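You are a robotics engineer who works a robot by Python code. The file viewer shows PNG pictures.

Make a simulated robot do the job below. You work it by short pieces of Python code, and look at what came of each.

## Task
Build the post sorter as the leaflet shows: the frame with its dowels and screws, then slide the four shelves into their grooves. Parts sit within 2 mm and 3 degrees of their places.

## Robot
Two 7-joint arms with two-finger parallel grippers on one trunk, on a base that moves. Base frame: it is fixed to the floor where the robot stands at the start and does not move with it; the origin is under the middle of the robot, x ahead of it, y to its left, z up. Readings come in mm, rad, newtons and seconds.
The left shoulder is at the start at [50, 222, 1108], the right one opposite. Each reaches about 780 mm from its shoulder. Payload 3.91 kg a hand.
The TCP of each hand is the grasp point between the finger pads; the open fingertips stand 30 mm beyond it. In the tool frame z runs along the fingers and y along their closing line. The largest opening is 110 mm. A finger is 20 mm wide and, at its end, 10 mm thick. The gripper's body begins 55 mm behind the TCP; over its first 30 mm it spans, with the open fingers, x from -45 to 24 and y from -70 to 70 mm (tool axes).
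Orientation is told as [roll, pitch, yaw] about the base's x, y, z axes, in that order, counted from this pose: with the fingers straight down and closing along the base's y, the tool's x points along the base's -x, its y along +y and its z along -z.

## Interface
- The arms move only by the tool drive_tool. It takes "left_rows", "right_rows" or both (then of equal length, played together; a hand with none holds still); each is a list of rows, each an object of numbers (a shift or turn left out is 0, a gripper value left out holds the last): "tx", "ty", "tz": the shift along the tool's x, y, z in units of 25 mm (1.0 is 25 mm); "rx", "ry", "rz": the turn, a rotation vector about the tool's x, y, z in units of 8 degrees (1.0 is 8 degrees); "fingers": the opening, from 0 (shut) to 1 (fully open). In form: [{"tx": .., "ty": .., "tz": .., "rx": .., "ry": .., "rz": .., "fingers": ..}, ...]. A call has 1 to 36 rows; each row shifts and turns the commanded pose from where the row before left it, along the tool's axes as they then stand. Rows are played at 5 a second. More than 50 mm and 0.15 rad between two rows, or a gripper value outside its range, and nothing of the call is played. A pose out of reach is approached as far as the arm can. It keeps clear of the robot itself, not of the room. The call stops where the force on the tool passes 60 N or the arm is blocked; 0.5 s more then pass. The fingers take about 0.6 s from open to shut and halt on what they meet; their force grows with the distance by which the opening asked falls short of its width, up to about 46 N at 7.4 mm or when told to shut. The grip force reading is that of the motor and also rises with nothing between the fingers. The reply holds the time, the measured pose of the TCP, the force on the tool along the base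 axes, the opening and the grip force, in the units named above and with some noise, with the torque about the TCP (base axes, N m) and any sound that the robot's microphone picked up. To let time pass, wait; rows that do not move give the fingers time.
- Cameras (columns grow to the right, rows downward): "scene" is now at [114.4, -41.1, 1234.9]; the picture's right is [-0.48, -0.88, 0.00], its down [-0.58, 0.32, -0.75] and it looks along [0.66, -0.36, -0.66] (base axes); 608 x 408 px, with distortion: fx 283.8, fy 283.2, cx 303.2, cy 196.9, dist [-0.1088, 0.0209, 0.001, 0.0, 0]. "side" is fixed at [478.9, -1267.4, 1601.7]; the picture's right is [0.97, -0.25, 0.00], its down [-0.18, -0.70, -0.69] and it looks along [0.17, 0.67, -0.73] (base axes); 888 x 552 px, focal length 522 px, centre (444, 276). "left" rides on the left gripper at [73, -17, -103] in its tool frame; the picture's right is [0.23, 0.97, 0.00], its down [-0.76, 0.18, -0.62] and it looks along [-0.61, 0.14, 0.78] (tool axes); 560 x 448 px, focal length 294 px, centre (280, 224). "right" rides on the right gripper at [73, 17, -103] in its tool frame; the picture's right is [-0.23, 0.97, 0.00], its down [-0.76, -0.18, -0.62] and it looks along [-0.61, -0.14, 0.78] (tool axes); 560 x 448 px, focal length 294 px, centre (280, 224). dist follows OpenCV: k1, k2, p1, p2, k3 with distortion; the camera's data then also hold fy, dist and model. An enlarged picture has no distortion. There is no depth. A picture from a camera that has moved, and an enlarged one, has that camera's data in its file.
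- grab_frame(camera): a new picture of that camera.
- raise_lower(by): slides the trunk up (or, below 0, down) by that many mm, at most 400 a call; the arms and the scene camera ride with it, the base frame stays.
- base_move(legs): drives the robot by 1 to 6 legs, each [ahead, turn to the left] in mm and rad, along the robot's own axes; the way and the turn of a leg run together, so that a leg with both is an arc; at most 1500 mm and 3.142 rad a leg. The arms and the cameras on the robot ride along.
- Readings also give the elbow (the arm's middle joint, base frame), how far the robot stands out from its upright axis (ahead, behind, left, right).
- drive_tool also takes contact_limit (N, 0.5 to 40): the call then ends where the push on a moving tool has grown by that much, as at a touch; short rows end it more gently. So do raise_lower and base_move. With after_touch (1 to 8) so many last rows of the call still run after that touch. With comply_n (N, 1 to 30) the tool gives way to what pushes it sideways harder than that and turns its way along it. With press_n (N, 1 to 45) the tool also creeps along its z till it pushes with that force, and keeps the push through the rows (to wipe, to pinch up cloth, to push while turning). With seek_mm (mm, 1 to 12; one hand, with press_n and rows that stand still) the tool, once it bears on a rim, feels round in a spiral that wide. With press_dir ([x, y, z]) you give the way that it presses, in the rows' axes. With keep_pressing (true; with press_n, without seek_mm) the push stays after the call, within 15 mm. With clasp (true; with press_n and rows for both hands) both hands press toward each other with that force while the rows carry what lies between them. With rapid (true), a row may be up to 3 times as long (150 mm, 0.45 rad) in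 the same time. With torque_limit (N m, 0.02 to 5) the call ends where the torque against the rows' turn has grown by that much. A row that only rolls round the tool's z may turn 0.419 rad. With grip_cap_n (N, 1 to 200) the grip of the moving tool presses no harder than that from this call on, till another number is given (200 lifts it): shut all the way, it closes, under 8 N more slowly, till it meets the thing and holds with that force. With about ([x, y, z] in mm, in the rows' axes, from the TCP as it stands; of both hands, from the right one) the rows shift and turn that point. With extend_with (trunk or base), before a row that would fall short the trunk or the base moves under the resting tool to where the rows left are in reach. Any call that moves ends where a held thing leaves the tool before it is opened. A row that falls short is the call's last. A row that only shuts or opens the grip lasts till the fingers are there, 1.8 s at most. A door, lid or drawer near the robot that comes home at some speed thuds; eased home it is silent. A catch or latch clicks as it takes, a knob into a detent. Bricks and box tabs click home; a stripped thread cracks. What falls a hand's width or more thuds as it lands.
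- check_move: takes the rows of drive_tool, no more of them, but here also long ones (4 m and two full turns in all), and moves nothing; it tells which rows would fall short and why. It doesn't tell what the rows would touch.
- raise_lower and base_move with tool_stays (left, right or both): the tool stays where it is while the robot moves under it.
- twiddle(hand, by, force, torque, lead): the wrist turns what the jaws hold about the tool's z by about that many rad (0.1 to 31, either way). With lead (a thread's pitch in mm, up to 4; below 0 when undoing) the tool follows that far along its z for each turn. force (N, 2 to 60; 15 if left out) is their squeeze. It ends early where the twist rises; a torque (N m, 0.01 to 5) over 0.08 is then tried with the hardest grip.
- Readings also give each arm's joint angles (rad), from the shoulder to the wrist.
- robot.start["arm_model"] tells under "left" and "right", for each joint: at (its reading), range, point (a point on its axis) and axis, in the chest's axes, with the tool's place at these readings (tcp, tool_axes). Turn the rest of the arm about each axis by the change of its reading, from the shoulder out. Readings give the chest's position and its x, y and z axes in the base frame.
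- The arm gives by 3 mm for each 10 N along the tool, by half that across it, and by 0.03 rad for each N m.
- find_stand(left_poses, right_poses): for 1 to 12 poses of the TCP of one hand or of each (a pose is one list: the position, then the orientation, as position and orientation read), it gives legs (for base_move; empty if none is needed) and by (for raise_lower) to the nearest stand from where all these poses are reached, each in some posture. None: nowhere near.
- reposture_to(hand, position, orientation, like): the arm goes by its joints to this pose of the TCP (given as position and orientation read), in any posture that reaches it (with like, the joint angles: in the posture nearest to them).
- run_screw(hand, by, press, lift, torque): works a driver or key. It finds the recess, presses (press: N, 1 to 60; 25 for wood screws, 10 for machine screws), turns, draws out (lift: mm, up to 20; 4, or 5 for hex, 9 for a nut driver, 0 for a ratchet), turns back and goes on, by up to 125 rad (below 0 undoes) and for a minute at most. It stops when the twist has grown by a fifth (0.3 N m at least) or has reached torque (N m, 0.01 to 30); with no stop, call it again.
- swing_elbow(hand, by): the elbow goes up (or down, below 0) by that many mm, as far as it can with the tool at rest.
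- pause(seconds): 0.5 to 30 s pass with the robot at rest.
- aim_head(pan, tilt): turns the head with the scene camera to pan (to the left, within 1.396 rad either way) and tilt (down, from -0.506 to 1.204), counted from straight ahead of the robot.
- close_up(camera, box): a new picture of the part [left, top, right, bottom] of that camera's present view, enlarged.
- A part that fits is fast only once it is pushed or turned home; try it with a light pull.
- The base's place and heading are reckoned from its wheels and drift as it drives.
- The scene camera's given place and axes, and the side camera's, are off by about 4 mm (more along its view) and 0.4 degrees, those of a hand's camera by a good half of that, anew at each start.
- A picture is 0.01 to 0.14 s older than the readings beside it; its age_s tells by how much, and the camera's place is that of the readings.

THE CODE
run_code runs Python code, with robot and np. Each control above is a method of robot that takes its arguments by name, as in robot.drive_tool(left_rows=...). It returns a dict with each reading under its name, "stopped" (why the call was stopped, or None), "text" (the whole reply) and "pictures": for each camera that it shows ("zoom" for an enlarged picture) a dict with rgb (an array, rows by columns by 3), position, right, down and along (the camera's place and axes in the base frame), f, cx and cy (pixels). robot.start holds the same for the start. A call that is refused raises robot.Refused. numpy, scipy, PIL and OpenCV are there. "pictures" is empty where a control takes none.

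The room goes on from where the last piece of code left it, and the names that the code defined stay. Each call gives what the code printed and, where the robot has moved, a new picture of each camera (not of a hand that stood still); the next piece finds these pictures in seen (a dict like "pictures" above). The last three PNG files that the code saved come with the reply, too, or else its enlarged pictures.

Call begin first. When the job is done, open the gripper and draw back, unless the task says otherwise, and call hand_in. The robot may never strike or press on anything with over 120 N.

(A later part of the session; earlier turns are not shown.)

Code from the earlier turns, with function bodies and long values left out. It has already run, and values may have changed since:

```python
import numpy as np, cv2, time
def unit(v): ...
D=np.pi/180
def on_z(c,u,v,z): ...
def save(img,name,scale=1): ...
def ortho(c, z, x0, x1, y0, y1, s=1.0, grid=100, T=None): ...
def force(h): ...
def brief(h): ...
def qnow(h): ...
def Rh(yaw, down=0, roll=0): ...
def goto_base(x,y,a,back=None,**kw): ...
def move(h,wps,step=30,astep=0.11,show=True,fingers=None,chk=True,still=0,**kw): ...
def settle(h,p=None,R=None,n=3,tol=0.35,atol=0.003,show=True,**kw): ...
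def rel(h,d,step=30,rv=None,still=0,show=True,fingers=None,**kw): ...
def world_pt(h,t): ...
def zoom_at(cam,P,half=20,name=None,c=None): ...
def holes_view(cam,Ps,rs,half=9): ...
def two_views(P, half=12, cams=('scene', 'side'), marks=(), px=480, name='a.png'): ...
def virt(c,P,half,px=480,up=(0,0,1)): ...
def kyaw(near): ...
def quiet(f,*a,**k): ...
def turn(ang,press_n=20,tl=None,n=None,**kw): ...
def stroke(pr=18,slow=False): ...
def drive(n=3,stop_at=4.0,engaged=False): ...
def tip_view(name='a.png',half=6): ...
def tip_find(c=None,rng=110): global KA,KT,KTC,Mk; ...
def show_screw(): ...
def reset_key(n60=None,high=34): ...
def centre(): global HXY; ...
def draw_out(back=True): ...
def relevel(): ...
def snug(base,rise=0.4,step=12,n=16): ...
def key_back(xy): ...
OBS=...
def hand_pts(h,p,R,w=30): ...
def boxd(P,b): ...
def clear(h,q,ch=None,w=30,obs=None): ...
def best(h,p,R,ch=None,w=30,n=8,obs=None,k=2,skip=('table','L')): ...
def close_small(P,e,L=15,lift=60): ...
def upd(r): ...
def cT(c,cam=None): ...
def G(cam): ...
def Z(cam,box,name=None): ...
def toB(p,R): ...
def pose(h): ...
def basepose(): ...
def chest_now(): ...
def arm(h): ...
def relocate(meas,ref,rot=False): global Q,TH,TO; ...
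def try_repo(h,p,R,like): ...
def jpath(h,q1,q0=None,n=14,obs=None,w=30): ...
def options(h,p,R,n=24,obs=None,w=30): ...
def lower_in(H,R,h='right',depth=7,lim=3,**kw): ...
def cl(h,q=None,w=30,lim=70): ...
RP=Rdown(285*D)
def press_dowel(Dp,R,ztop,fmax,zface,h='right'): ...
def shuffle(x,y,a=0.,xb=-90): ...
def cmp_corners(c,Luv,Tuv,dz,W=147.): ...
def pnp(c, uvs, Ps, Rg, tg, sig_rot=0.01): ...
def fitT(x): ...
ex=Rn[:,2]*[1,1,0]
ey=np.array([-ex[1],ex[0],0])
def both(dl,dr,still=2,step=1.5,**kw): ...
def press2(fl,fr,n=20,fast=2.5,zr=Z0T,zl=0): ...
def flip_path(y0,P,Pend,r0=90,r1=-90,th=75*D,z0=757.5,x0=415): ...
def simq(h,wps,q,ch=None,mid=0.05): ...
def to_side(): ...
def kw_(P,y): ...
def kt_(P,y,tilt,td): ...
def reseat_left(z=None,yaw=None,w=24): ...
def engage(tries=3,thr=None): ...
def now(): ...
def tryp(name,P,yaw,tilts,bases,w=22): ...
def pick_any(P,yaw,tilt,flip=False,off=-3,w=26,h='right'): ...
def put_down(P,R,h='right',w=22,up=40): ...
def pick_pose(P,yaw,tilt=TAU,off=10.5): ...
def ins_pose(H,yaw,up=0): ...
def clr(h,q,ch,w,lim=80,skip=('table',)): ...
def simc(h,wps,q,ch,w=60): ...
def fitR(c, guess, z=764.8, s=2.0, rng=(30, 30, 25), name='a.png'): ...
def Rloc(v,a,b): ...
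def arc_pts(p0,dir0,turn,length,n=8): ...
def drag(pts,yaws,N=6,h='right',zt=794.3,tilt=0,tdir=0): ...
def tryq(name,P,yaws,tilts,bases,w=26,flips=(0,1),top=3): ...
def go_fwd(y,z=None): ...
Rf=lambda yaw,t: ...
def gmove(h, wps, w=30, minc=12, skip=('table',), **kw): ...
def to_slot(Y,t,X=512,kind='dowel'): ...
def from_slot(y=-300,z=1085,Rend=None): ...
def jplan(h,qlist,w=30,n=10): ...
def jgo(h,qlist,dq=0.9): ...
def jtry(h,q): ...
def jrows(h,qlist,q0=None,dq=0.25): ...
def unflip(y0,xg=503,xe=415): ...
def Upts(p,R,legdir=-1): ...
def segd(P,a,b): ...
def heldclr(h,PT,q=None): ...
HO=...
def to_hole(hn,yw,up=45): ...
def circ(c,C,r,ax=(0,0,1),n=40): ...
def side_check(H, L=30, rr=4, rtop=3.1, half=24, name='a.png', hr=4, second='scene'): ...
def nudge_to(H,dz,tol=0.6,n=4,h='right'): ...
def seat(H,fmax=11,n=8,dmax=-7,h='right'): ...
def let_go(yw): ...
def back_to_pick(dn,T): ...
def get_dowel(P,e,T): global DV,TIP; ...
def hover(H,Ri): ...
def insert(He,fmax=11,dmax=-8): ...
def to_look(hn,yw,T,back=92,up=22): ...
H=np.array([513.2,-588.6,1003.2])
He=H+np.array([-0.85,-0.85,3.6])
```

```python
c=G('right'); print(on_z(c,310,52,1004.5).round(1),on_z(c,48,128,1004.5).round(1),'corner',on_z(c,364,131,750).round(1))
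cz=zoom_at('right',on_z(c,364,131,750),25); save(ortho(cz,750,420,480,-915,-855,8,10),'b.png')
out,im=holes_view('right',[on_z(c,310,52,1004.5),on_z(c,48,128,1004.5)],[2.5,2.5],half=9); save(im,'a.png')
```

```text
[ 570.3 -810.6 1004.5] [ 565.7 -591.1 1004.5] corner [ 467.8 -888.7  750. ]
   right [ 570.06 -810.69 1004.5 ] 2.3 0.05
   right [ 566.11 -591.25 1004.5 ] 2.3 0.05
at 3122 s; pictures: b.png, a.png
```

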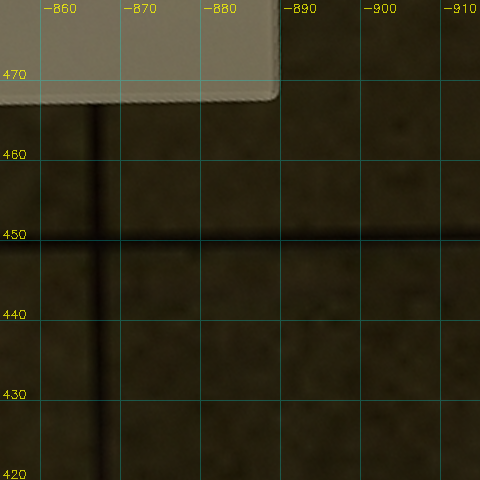

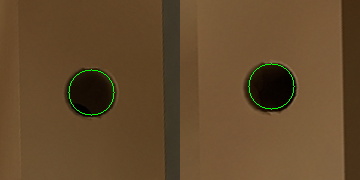

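```python
c=G('right'); A_=on_z(c,364,131,750); B_=on_z(c,4,216,750); print(A_.round(1),B_.round(1)); L_=np.linalg.norm(A_-B_)
relocate([[467.8,-889.3],B_],[[449,-886],[449,-886+L_]],rot=True)
c=G('right'); out,im=holes_view('right',[on_z(c,310,52,1003.2),on_z(c,48,128,1003.2)],[2.5,2.5],half=9)
MB,MT=out[0][2],out[1][2]; ey=unit(MT-MB); ex=np.array([ey[1],-ey[0],0]); print('yaw',np.degrees(np.arctan2(ex[1],ex[0])).round(2),np.linalg.norm(MT-MB))
def setU(MB,MT,ztop=1003.2):
    global HO
    ey=unit(MT-MB); ex=np.array([ey[1],-ey[0],0])
    HO={'Bb':MB+47*ex,'Bf':MB-47*ex,'Tb':MT+47*ex,'Tf':MT-47*ex}
    for k in ('dBb','dBf','dTb','dTf'): OBS.pop(k,None)
    OBS['B']=([MB[0]-75,MB[1]-9,750],[MB[0]+75,MB[1]+9,ztop]); OBS['T']=([MT[0]-75,MT[1]-9,750],[MT[0]+75,MT[1]+9,ztop])
setU(MB,MT); print(HO)
RP=Rh(0,90*D,0)
simc('right',[(np.r_[HO[k][:2],1075],RP) for k in ('Bf','Bb','Tb','Tf')],qnow('right'),None,w=0)
```

```text
[ 467.8 -888.7  750. ] [ 458. -198.  750.]
Traceback (most recent call last):
  File "code326", line 2, in <module>
    relocate([[467.8,-889.3],B_],[[449,-886],[449,-886+L_]],rot=True)
    ~~~~~~~~^^^^^^^^^^^^^^^^^^^^^^^^^^^^^^^^^^^^^^^^^^^^^^^^^^^^^^^^^
  File "code130", line 21, in relocate
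    meas=np.atleast_2d(np.array(meas,float))[:,:2]; ref=np.atleast_2d(np.array(ref,float))[:,:2]; a=0.
                       ~~~~~~~~^^^^^^^^^^^^
ValueError: setting an array element with a sequence. The requested array has an inhomogeneous shape after 1 dimensions. The detected shape was (2,) + inhomogeneous part.
at 3122 s; pictures: none, as the robot has not moved
```

```python
relocate([[467.8,-889.3],list(B_[:2])],[[449,-886],[449,-886+L_]],rot=True)
c=G('right'); out,im=holes_view('right',[on_z(c,310,52,1003.2),on_z(c,48,128,1003.2)],[2.5,2.5],half=9)
MB,MT=out[0][2],out[1][2]; ey=unit(MT-MB); ex=np.array([ey[1],-ey[0],0]); print('yaw',np.degrees(np.arctan2(ex[1],ex[0])).round(2),np.linalg.norm(MT-MB))
def setU(MB,MT,ztop=1003.2):
    global HO
    ey=unit(MT-MB); ex=np.array([ey[1],-ey[0],0])
    HO={'Bb':MB+47*ex,'Bf':MB-47*ex,'Tb':MT+47*ex,'Tf':MT-47*ex}
    for k in ('dBb','dBf','dTb','dTf'): OBS.pop(k,None)
    OBS['B']=([MB[0]-75,MB[1]-9,750],[MB[0]+75,MB[1]+9,ztop]); OBS['T']=([MT[0]-75,MT[1]-9,750],[MT[0]+75,MT[1]+9,ztop])
setU(MB,MT); print(HO)
RP=Rh(0,90*D,0)
simc('right',[(np.r_[HO[k][:2],1075],RP) for k in ('Bf','Bb','Tb','Tf')],qnow('right'),None,w=0)
```

```text
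angle -0.81
shift [-13.9   3. ] TO [-18.6  -3.1   0. ] base [ 102.26 -452.32   -0.03]
   right [ 552.4  -809.02 1003.2 ] 2.3 0.05
   right [ 551.65 -588.56 1003.2 ] 2.3 0.05
yaw 0.19 220.462542708425
{'Bb': array([ 599.39, -808.87, 1003.2 ]), 'Bf': array([ 505.4 , -809.18, 1003.2 ]), 'Tb': array([ 598.65, -588.4 , 1003.2 ]), 'Tf': array([ 504.65, -588.72, 1003.2 ])}
  [ 505. -809. 1075.] [ 1.67  1.21 -1.61  1.83  1.62 -1.61 -2.55] 0.0 0.4 {'B': 42} elb [ 255. -952. 1252.]
  [ 599. -809. 1075.] [ 1.67  0.92 -1.64  1.38  1.63 -1.59 -2.72] 0.0 0.28 {'B': 43} elb [ 329. -907. 1259.]
  [ 599. -588. 1075.] [ 1.72  0.48 -1.71  1.44  1.71 -1.52 -2.22] 0.0 0.4 {'T': 43} elb [ 408. -805. 1279.]
  [ 505. -589. 1075.] [ 1.77  0.65 -1.73  1.9   1.71 -1.49 -1.95] 0.0 0.51 {'T': 42} elb [ 380. -849. 1287.]
at 3122 s; pictures: 3480_zoom.png, 3481_zoom.png
```

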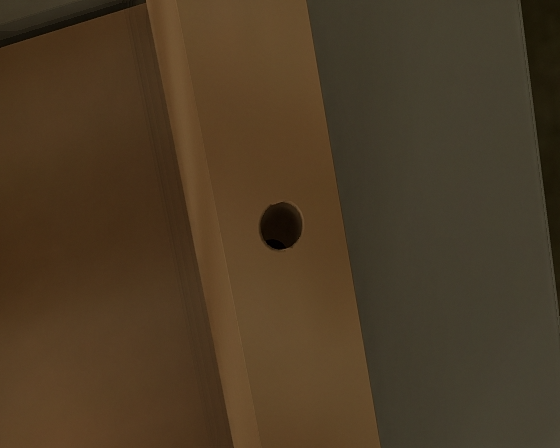

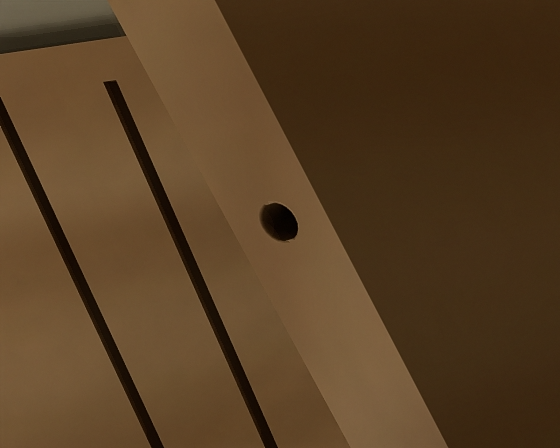

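```python
move('right',[(np.r_[HO['Bf'][:2],1085],RP)],fingers=0.0)
press_dowel(HO['Bf'],RP,1027,50,1003.2)
V=two_views(HO['Bf']+[0,0,5],half=20,cams=('scene','side'))
```

```text
right p=[505.3, -808.0, 1085.3] z=[-0.002, 0.003, -1.0] x=[1.0, 0.0, -0.002] F=[-1.0, -0.5, 0.3] T=[-0.03, -0.04, 0.04] w=0.5 g=32.9
{'B': 28}
STOP stopped in row 6 (right hand): the force on the tool changed by as much as was asked; the commanded pose now lies on the row's line, as far along as the tool got
press [(24.1, 4.4), (23.5, 11.8), (23.4, 11.2), (21.2, 14.6), (21.3, 18.8), (20.1, 21.6), (18.3, 23.8), (15.7, 23.6), (13.9, 27.7), (13.2, 36.2), (12.7, 37.6), (8.4, 37.9), (8.4, 43.2), (8.4, 45.4)] F [-1.2  5.2 45.4]
STOP stopped in row 6 (right hand): the force on the tool passed its limit at 74 N (the readings are from after the stop); the commanded pose is now the measured one
at 3146 s; hardest force stop 74 N; pictures: scene, right, side, a.png
```

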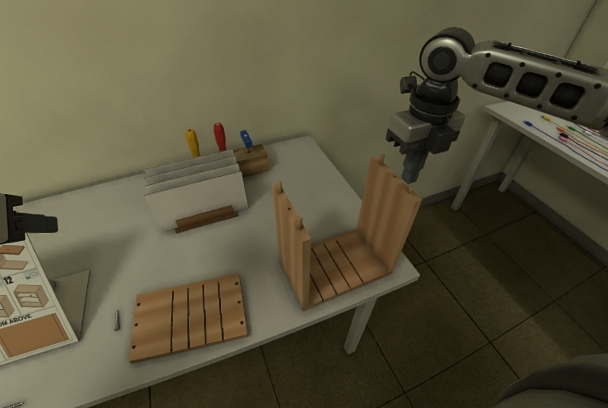

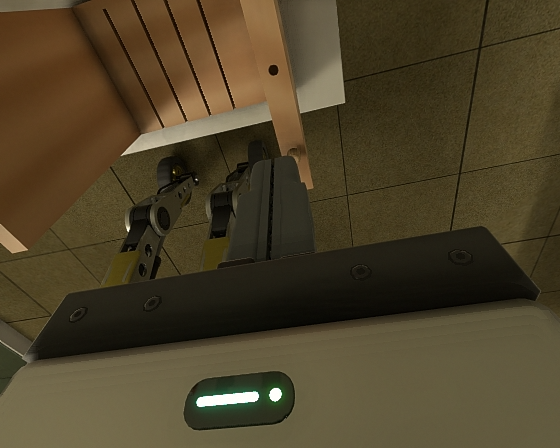

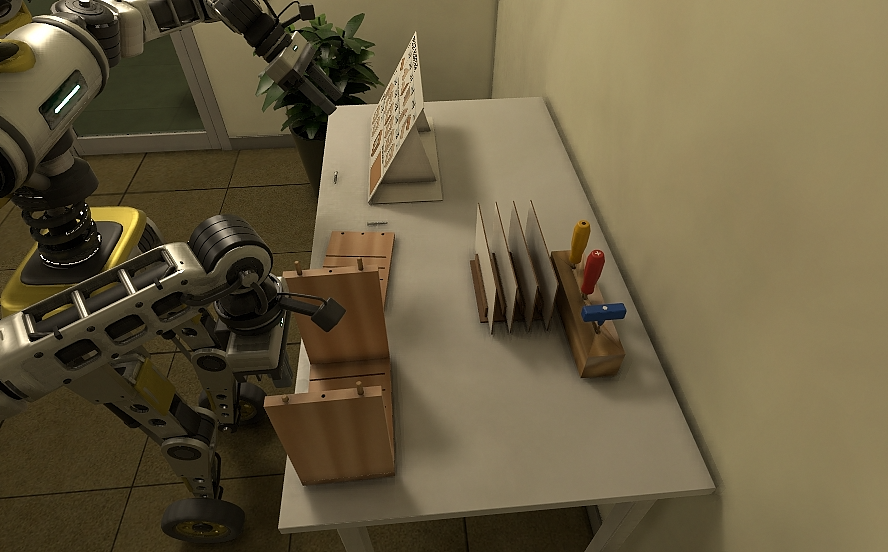

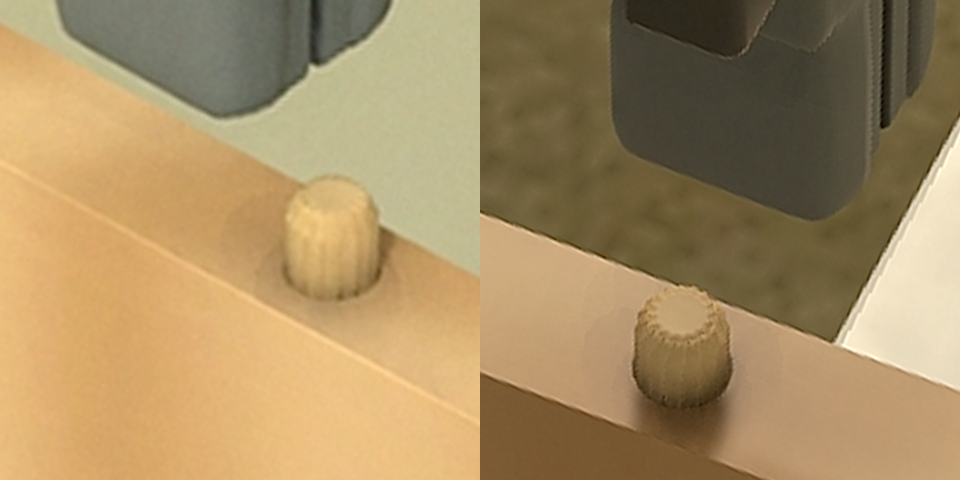

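```python
print(brief('right'),np.round(qnow('right'),2),chest_now()[0],np.round(basepose(),3))
cs=G('side'); save(Z('side',[240,330,420,500]),'a.png')
V=two_views([480,-815,765],half=25,cams=('scene','side'),name='b.png')
```

```text
right p=[508.6, -808.6, 1062.4] z=[0.009, -0.008, -1.0] x=[1.0, 0.003, 0.009] F=[-0.3, -0.1, 0.0] T=[-0.01, 0.03, 0.0] w=0.5 g=0.2 [ 1.56  1.2  -1.51  1.83  1.57 -1.61 -2.56] [  98.83 -451.29 1240.4 ] [ 102.26 -452.32   -0.03]
at 3146 s; pictures: a.png, b.png
```

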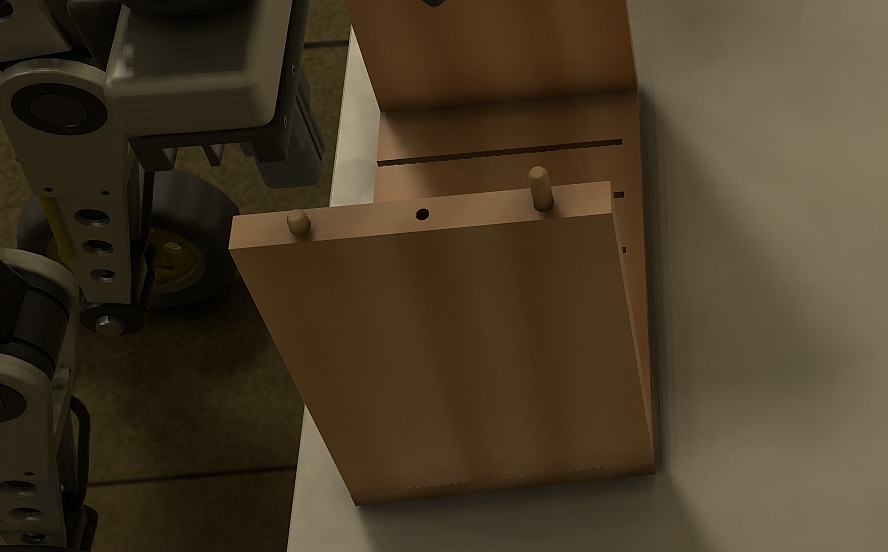

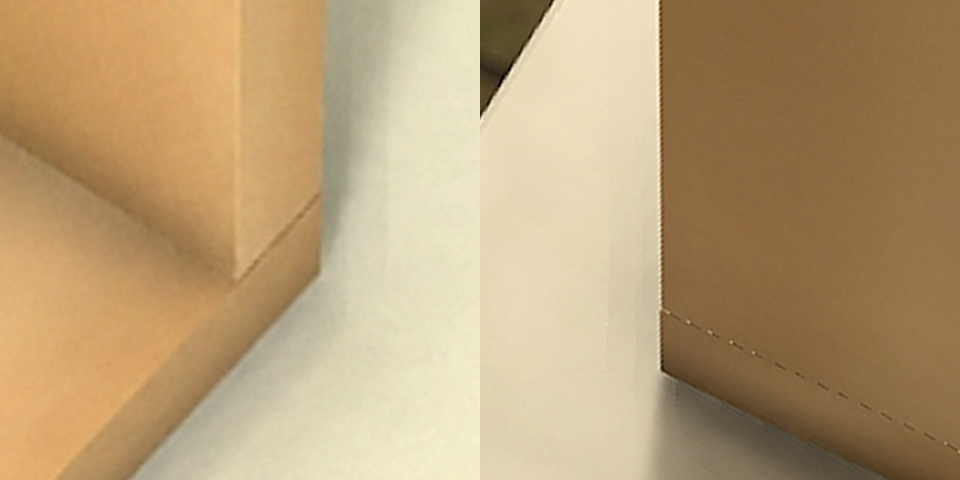

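```python
move('right',[([510,-770,1125],RP)],fingers=0.0,show=False)
def measU(zt=1003.2,name='a.png'):
    global MB,MT
    out,im=holes_view('right',[MB,MT],[2.5,2.5],half=12); save(im,name); MB,MT=out[0][2],out[1][2]; setU(MB,MT); print('span',round(np.linalg.norm(MT-MB),1))
MB=MB+[0,-6,0]; MT=MT+[-4,-6,0]
measU()
```

```text
right [ 553.5  -816.62 1003.2 ] 2.3 0.05
   right [ 549.05 -597.36 1003.2 ] 2.3 0.05
span 219.3
at 3147 s; pictures: scene, right, side, a.png
```

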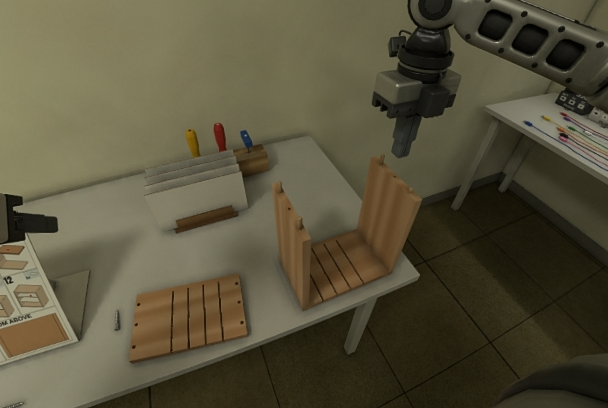

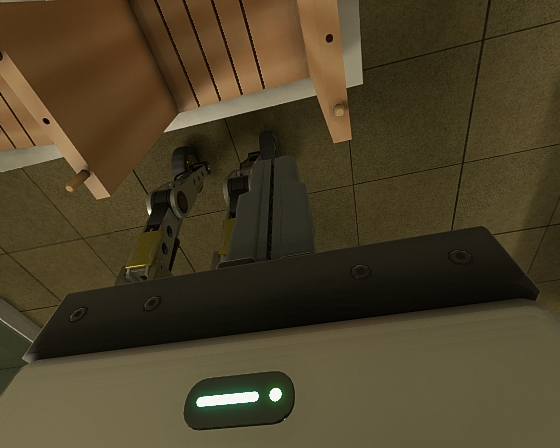

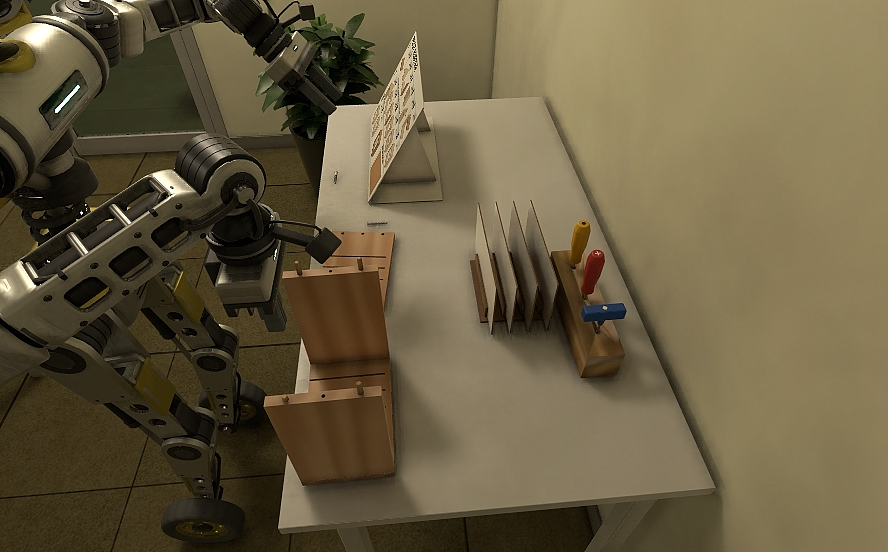

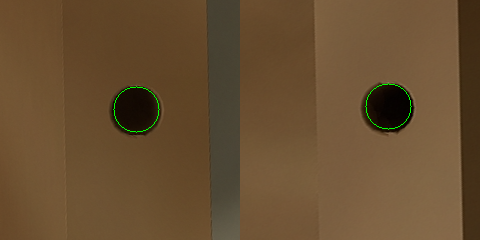

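```python
def press_home(Dp,ztop=1027,zface=1003.2,fs=(12,22,32,40,44),h='right',R=None):
    R=RP if R is None else R
    move(h,[([Dp[0],Dp[1],ztop+30+40],R),([Dp[0],Dp[1],ztop+30+12],R)],show=False,step=20,fingers=0.0)
    settle(h,[Dp[0],Dp[1],ztop+30+5],R,n=2,tol=1.0,atol=0.01,show=False)
    quiet(rel,h,[0,0,-12],step=1.2,contact_limit=3); log=[]
    for f in fs:
        r=upd(robot.drive_tool(**{h+'_rows':[dict(tx=0.0)]*10},press_n=float(f),comply_n=2.0)); F=force(h)
        log.append((f,round(float(pose(h)[0][2]-30-zface),1),np.round(F,1).tolist()))
        if r['stopped']: print('STOP',r['stopped']); break
    print(log)
    r=upd(robot.drive_tool(**{h+'_rows':[dict(tx=0.0)]*6},press_n=3.0,comply_n=2.0)); print('eased',np.round(force(h),1),r['stopped'])
    rel(h,[0,0,25],step=6,show=False)
press_home(HO['Bb'])
V=two_views(HO['Bb']+[0,0,5],half=20,cams=('scene','side'))
```

```text
[(12, 23.3, [0.1, -1.2, 11.0]), (22, 19.4, [0.0, -0.6, 22.0]), (32, 16.1, [-0.9, -1.9, 31.9]), (40, 11.4, [-1.7, -0.6, 39.0]), (44, 10.7, [-2.1, 3.0, 43.2])]
eased [ 0.6 -1.2  4.7] None
at 3168 s; pictures: scene, right, side, a.png
```

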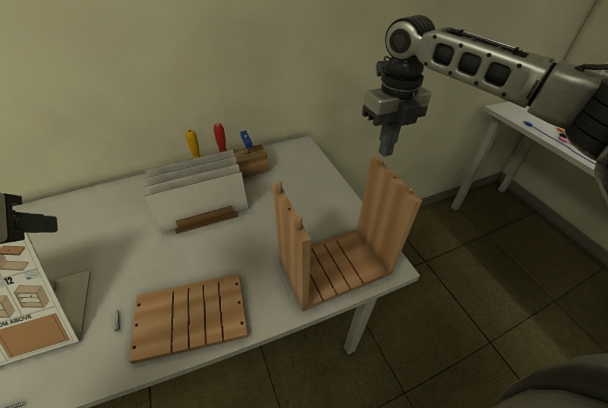

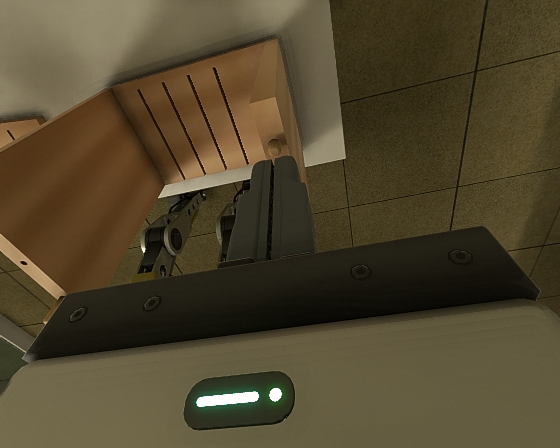

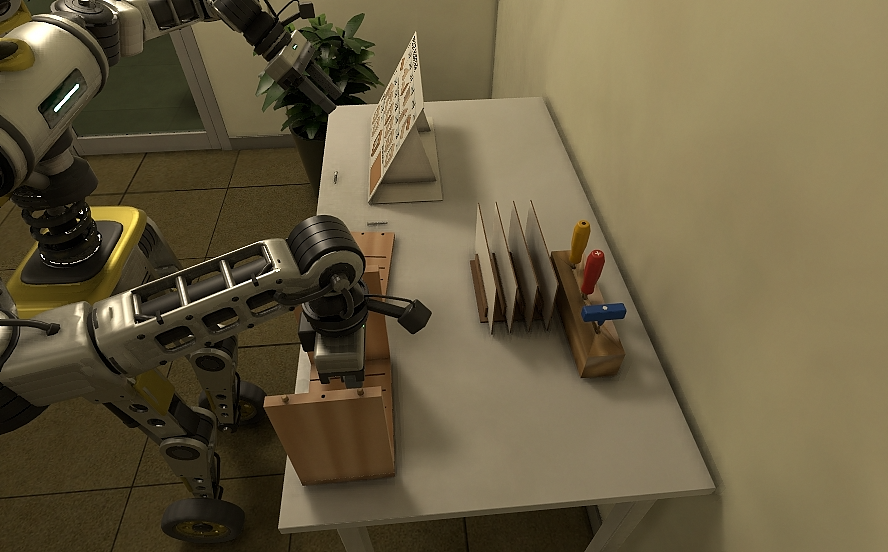

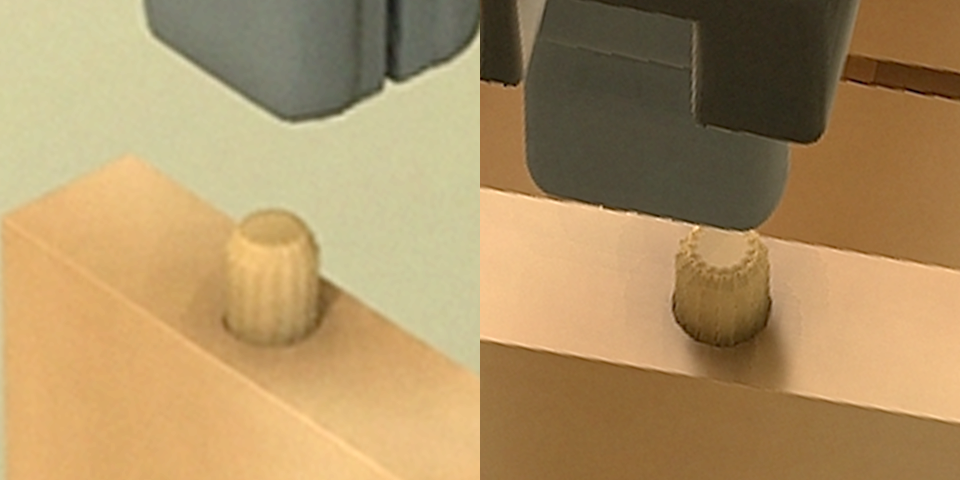

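```python
def proud(Dp,zf=1003.2,px=400,half=12):
    v=virt(zoom_at('scene',Dp+[0,0,4],20),Dp+[0,0,4],half,px); return v['rgb']
press_home(HO['Bb'],ztop=1014,fs=(25,40,45,45,45))
press_home(HO['Tb'],fs=(12,22,32,40,45,45))
press_home(HO['Tf'],fs=(12,22,32,40,45,45))
move('right',[([470,-700,1150],RP)],show=False)
ims=[]
for cam in ('scene','side'):
    ims.append(np.hstack([virt(zoom_at(cam,HO[k]+[0,0,4],22),HO[k]+[0,0,4]+(np.array([-5,0,0]) if cam=='scene' else np.array([0,0,0])),16,380)['rgb'] for k in ('Bf','Bb','Tf','Tb')]))
save(np.vstack(ims),'a.png')
```

```text
[(25, 10.0, [-1.6, -0.7, 24.5]), (40, 9.9, [-1.8, -0.2, 40.2]), (45, 9.4, [-0.3, -1.4, 44.7]), (45, 9.7, [-0.2, 0.5, 43.9]), (45, 9.8, [-0.8, -3.6, 45.6])]
eased [-0.6 -0.3  3.6] None
[(12, 23.8, [1.9, -0.5, 11.5]), (22, 18.7, [2.4, -1.8, 18.0]), (32, 12.8, [-2.9, -4.1, 29.6]), (40, -1.7, [-1.5, -2.6, 40.2]), (45, -29.9, [-2.1, -3.3, 14.1]), (45, -76.3, [-4.4, -8.5, 37.3])]
eased [-0.8 -0.9  2.5] None
[(12, 22.4, [0.6, -0.8, 10.8]), (22, 19.2, [-2.1, -0.6, 18.8]), (32, 14.5, [-1.7, -4.3, 33.0]), (40, -0.0, [-2.9, -4.8, 38.0]), (45, -0.9, [-1.6, -7.1, 45.4]), (45, -0.8, [-0.6, -7.3, 42.9])]
eased [2.  0.4 2.8] None
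at 3233 s; pictures: scene, right, left, side, a.png
```

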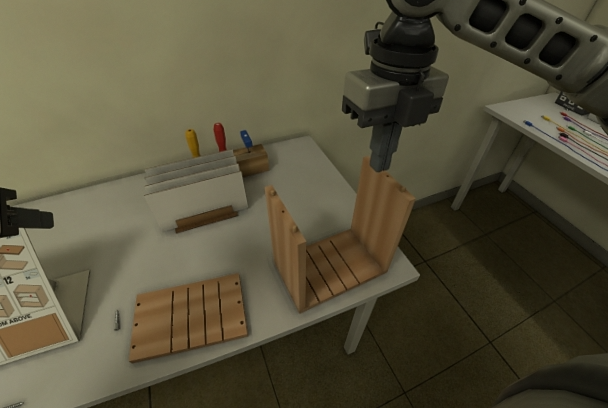

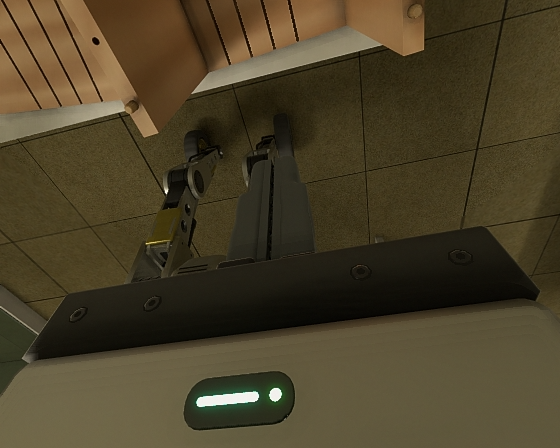

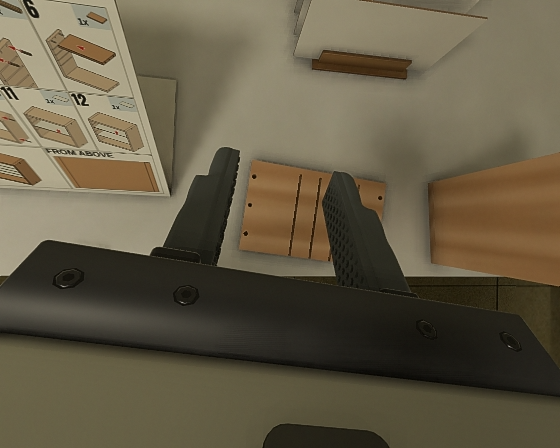

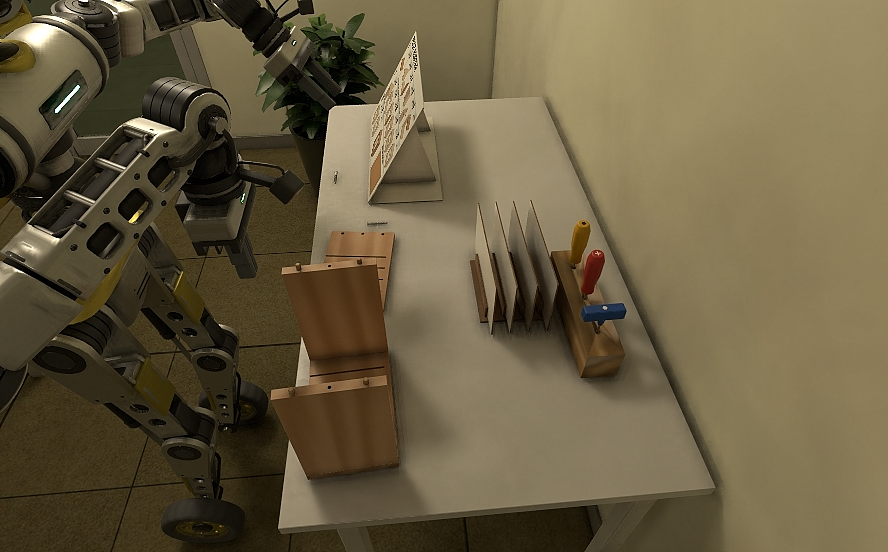

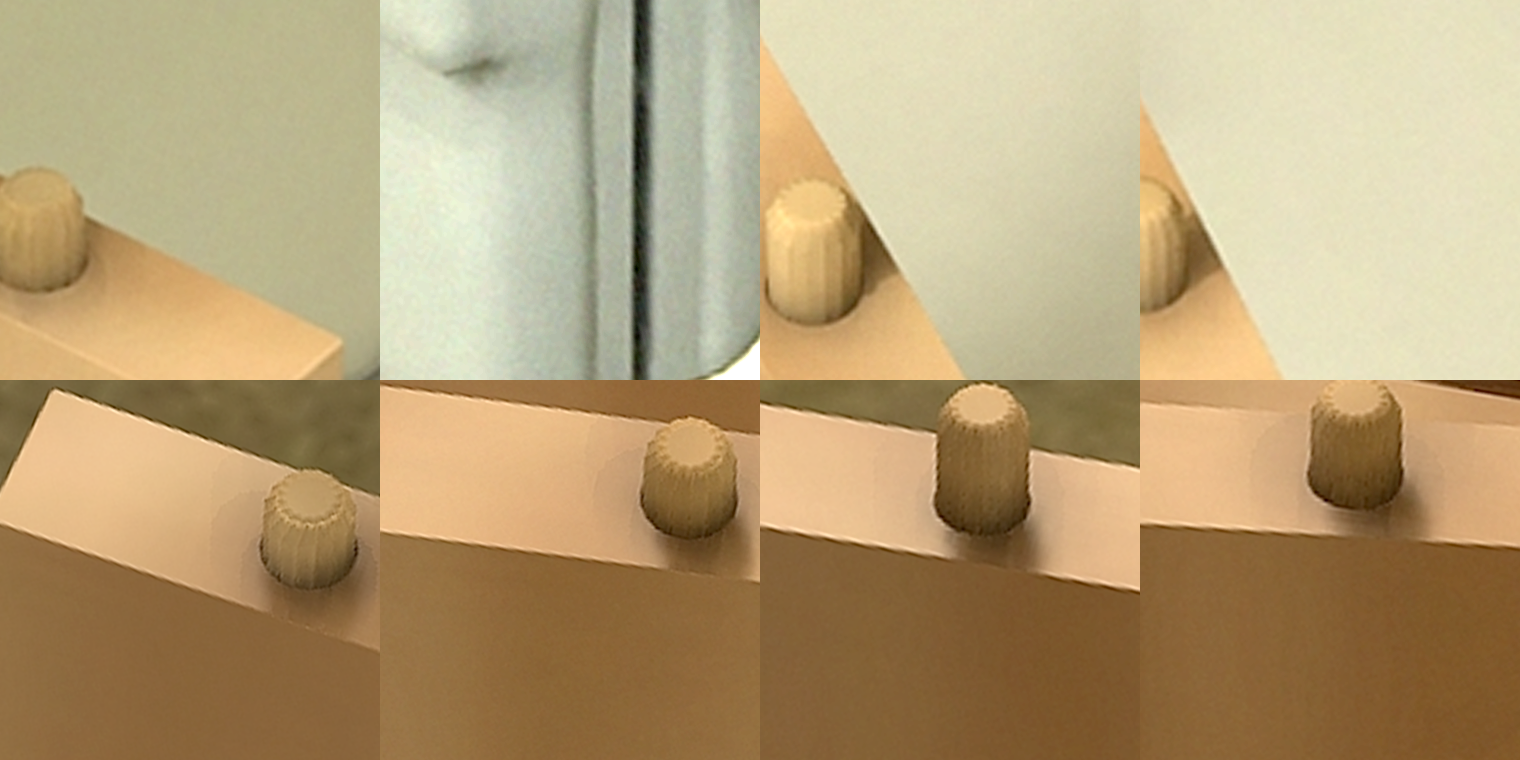

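```python
move('right',[([525,-705,1150],RP)],show=False)
c=G('right'); save(ortho(c,1003.2,450,650,-850,-540,3,20),'b.png')
cs=G('side'); cc=G('scene')
pts_=[on_z(cc,300,308,752),on_z(cc,388,268,752)]; print(np.round(pts_))
ims=[virt(zoom_at('scene',p+[0,0,12],30),p+[0,0,12],26,480)['rgb'] for p in pts_]
p=on_z(cs,398,464,752); ims.append(virt(zoom_at('side',p+[0,0,12],30),p+[0,0,12],26,480)['rgb'])
save(np.hstack(ims),'a.png')
```

```text
[[ 481. -586.  752.]
 [ 494. -824.  752.]]
at 3234 s; pictures: scene, right, side, b.png, a.png
```

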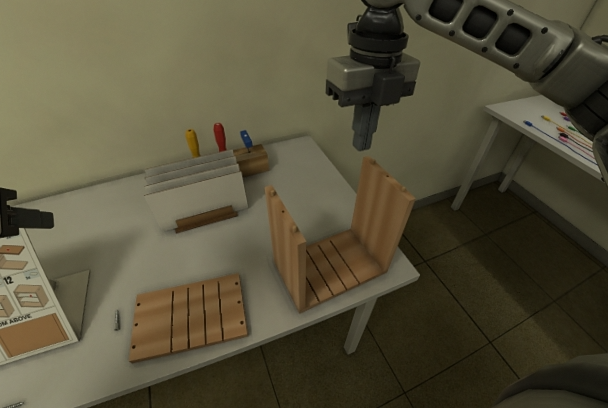

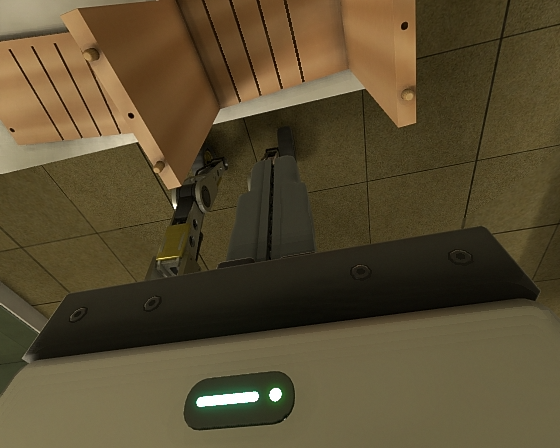

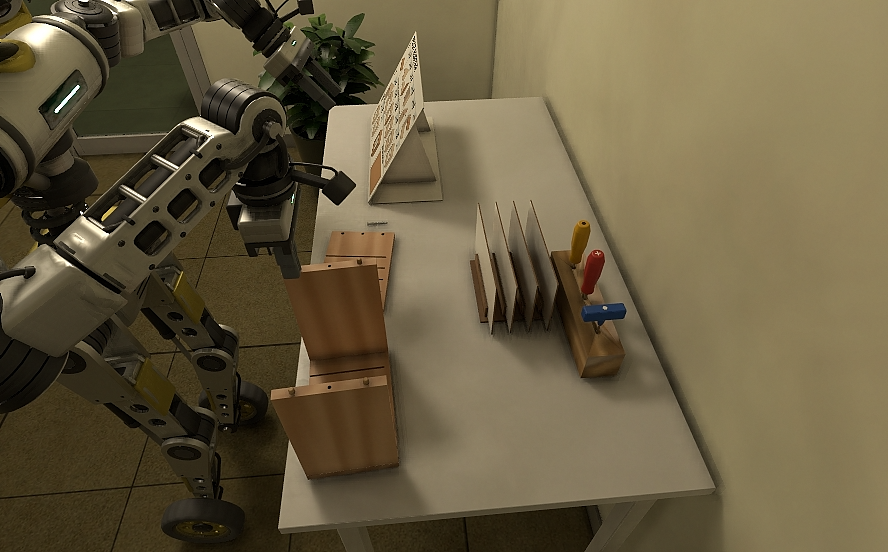

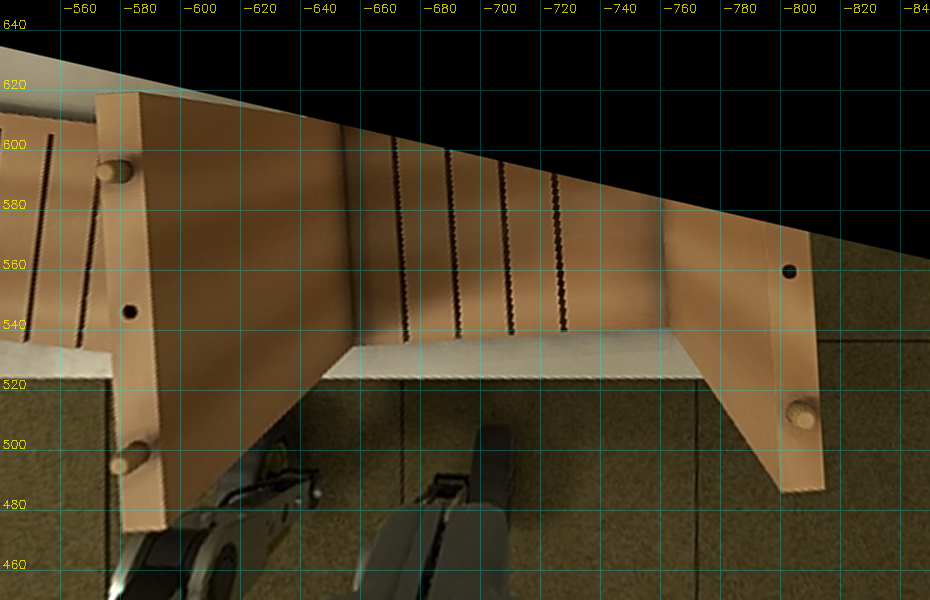

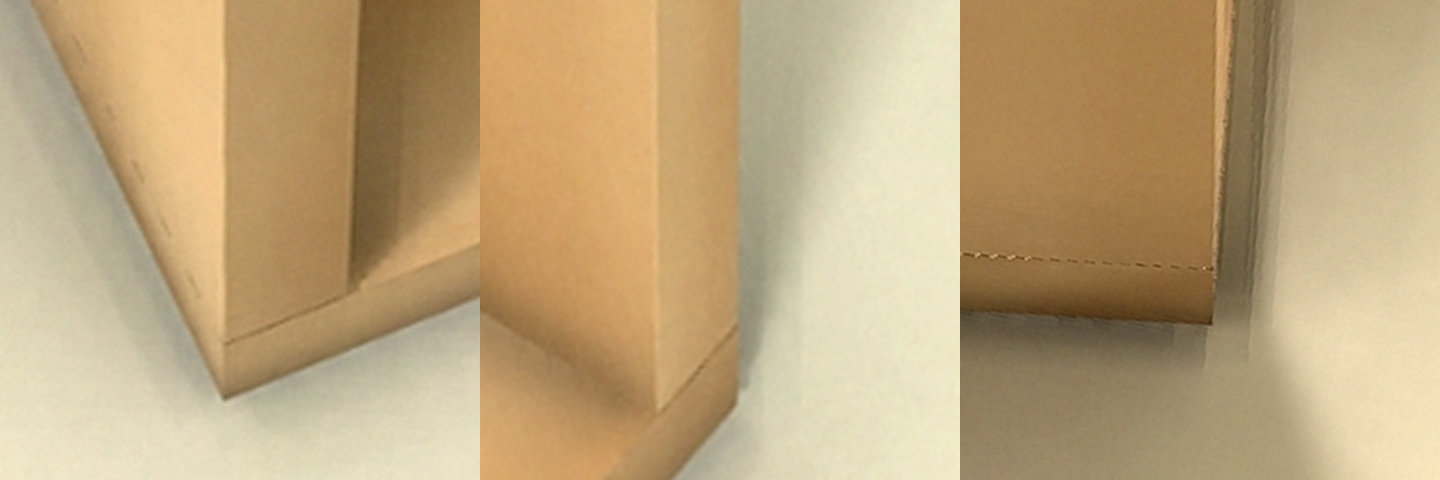

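```python
MT=np.array([546,-583,1003.2]); MB=np.array([559.5,-803,1003.2]); measU(name='b.png')
def press_home(Dp,ztop=1016,zface=1003.2,fs=(15,28,38,45),h='right',R=None,name='a.png',go=True):
    R=RP if R is None else R
    move(h,[([Dp[0],Dp[1],ztop+30+45],R),([Dp[0],Dp[1],ztop+30+12],R)],show=False,step=20,fingers=0.0)
    settle(h,[Dp[0],Dp[1],ztop+30+4],R,n=3,tol=1.0,atol=0.01,show=False)
    quiet(rel,h,[0,0,-10],step=1.2,contact_limit=3); print('touch',np.round(world_pt(h,[0,0,30])-Dp,1))
    two_views(Dp+[0,0,10],half=20,cams=('scene','side'),name=name)
def press_on(Dp,fs=(15,28,38,45),zface=1003.2,h='right'):
    log=[]
    for f in fs:
        r=upd(robot.drive_tool(**{h+'_rows':[dict(tx=0.0)]*7},press_n=float(f))); F=force(h); e=world_pt(h,[0,0,30])-Dp
        print(f,np.round(e,1),np.round(F,1))
        if r['stopped'] or e[2]<6 or np.hypot(F[0],F[1])>5.5: print('halt',r['stopped']); break
    r=upd(robot.drive_tool(**{h+'_rows':[dict(tx=0.0)]*6},press_n=3.0)); print('eased',np.round(force(h),1),r['stopped'])
    p=pose(h)[0]; rel(h,[0,0,max(25,zface+65-p[2])],step=6,show=False)
press_home(HO['Tf'])
```

```text
right [ 559.7 -803.  1003.2] 2.3 0.05
   right [ 546.3 -583.3 1003.2] 2.3 0.05
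span 220.1
touch [ 0.3  0.5 12.8]
at 3240 s; pictures: scene, right, side, b.png, a.png
```

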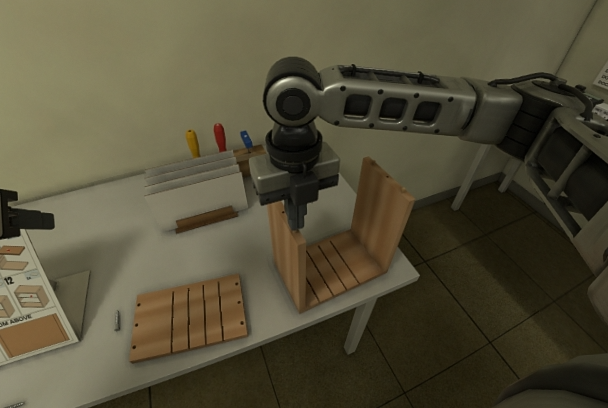

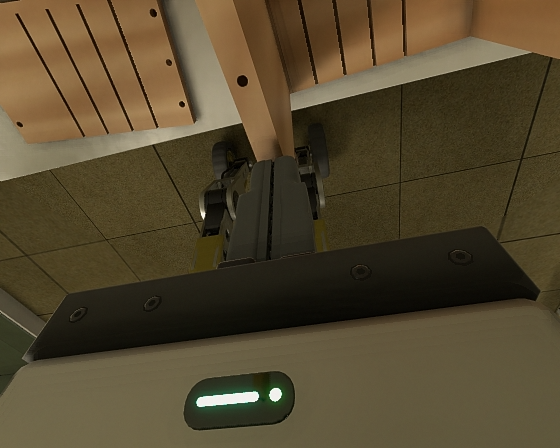

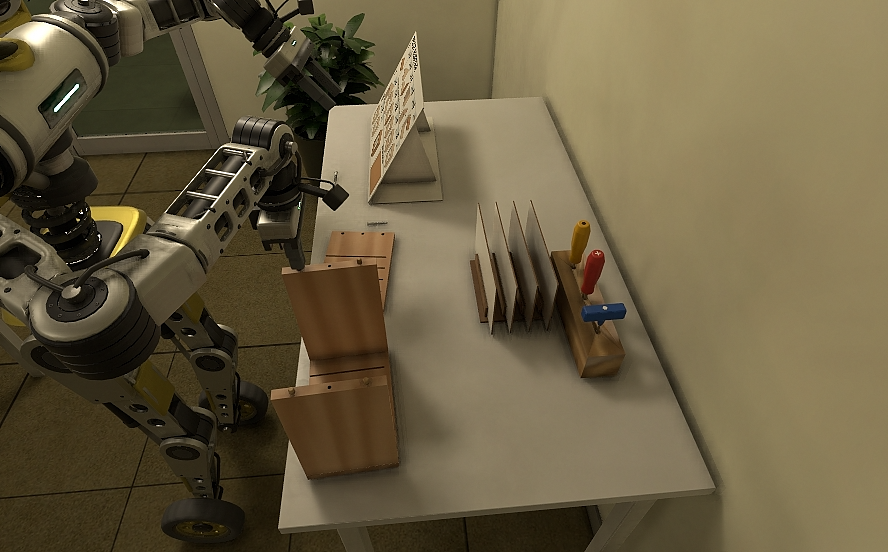

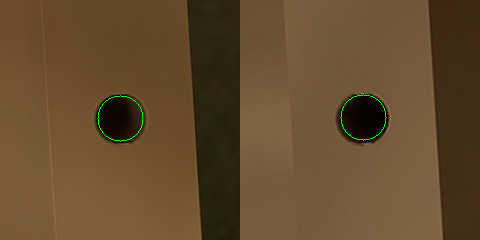

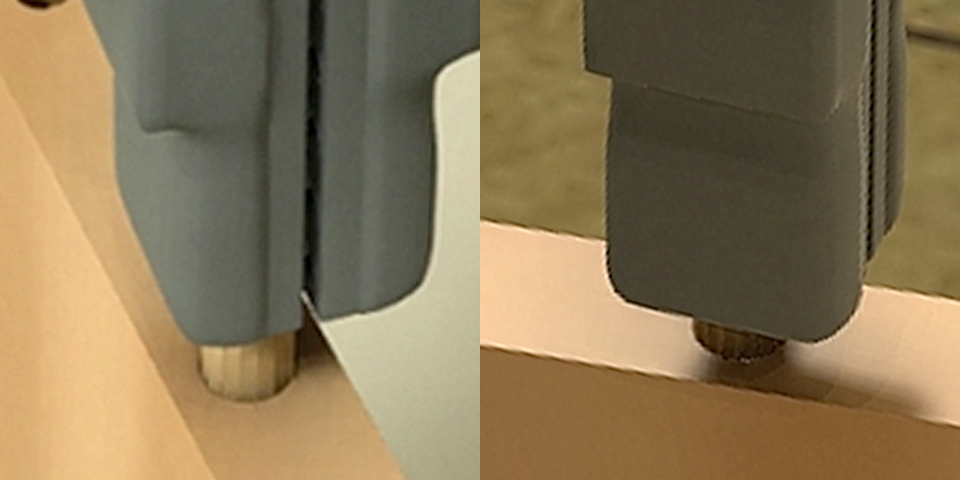

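```python
press_on(HO['Tf'],fs=(15,28,38,45,45))
c=G('scene'); save(virt(zoom_at('scene',HO['Tf']+[0,0,4],22),HO['Tf']+[0,0,4],20,480)['rgb'],'b.png')
press_home(HO['Tb'])
```

```text
15 [ 2.1  1.9 12. ] [-0.9  2.2 14.2]
28 [ 2.1  2.7 12.5] [-1.   0.4 29.2]
38 [ 2.7  2.9 12.2] [-0.9 -1.3 38. ]
45 [-0.5  2.4  8.5] [-6.2 -1.6 42.9]
halt None
eased [0.3 1.2 3. ] None
touch [ 0.1  1.1 11. ]
at 3255 s; pictures: scene, right, side, b.png, a.png
```

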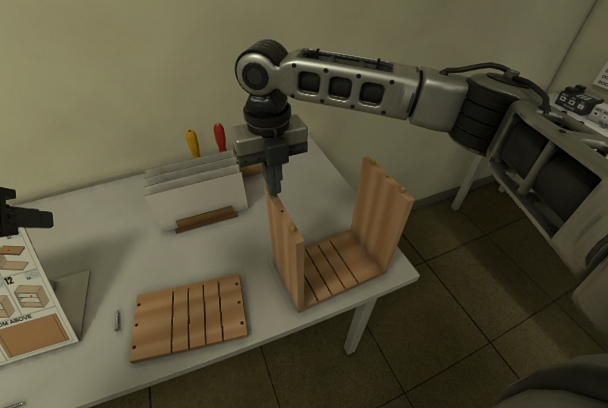

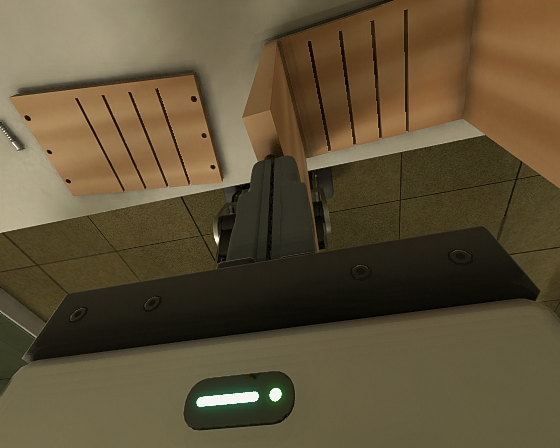

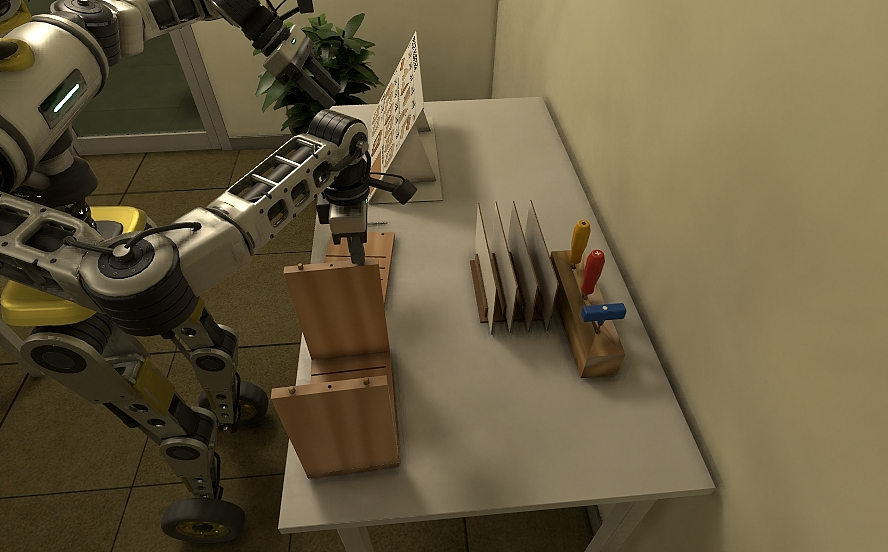

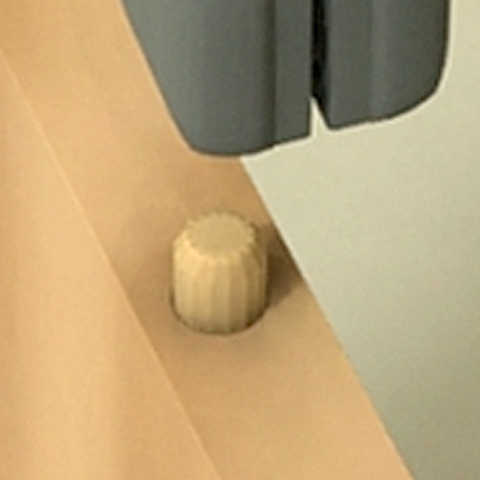

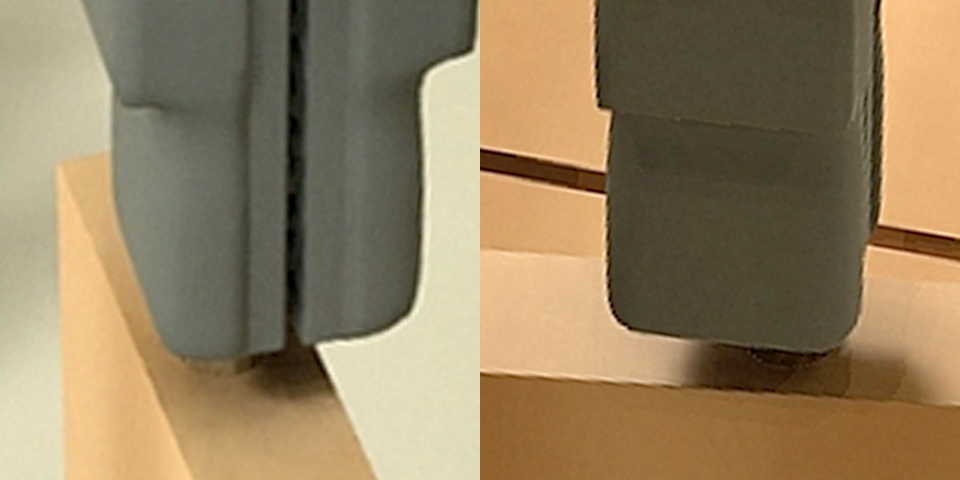

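```python
rel('right',[0,0,8],step=3,show=False); Dp=HO['Tb']+[3.6,2.0,0]
settle('right',[Dp[0],Dp[1],1003.2+30+15],RP,n=3,tol=1.0,atol=0.01,show=False)
quiet(rel,'right',[0,0,-10],step=1.2,contact_limit=3); print('touch',np.round(world_pt('right',[0,0,30])-Dp,1))
press_on(Dp,fs=(15,28,38,45,45))
move('right',[([545,-690,1160],RP)],show=False)
MT=MT+[3.5,1.5,0]; measU(name='b.png')
ims=[]
move('right',[([440,-760,1160],RP)],show=False)
for cam in ('scene','side'):
    ims.append(np.hstack([virt(zoom_at(cam,HO[k]+[0,0,4],26),HO[k]+[0,0,4],19,380)['rgb'] for k in ('Bf','Bb','Tf','Tb')]))
save(np.vstack(ims),'a.png')
```

```text
touch [-0.3  0.5 10.4]
15 [ 2.2 -0.2 10.3] [ 1.7 -0.1 13.5]
28 [ 0.7  1.8 10.1] [-1.4  0.3 27.5]
38 [ 0.7  3.1 10.1] [ 0.6  3.  37. ]
45 [0.4 2.  9.8] [-4.   0.3 44.1]
45 [0.7 1.9 9.3] [-1.7  0.  44.5]
eased [-0.1  1.1  4. ] None
   right [ 560.5 -801.4 1003.2] 2.3 0.05
   right [ 548.6 -581.1 1003.2] 2.3 0.05
span 220.6
at 3274 s; pictures: scene, right, side, b.png, a.png
```

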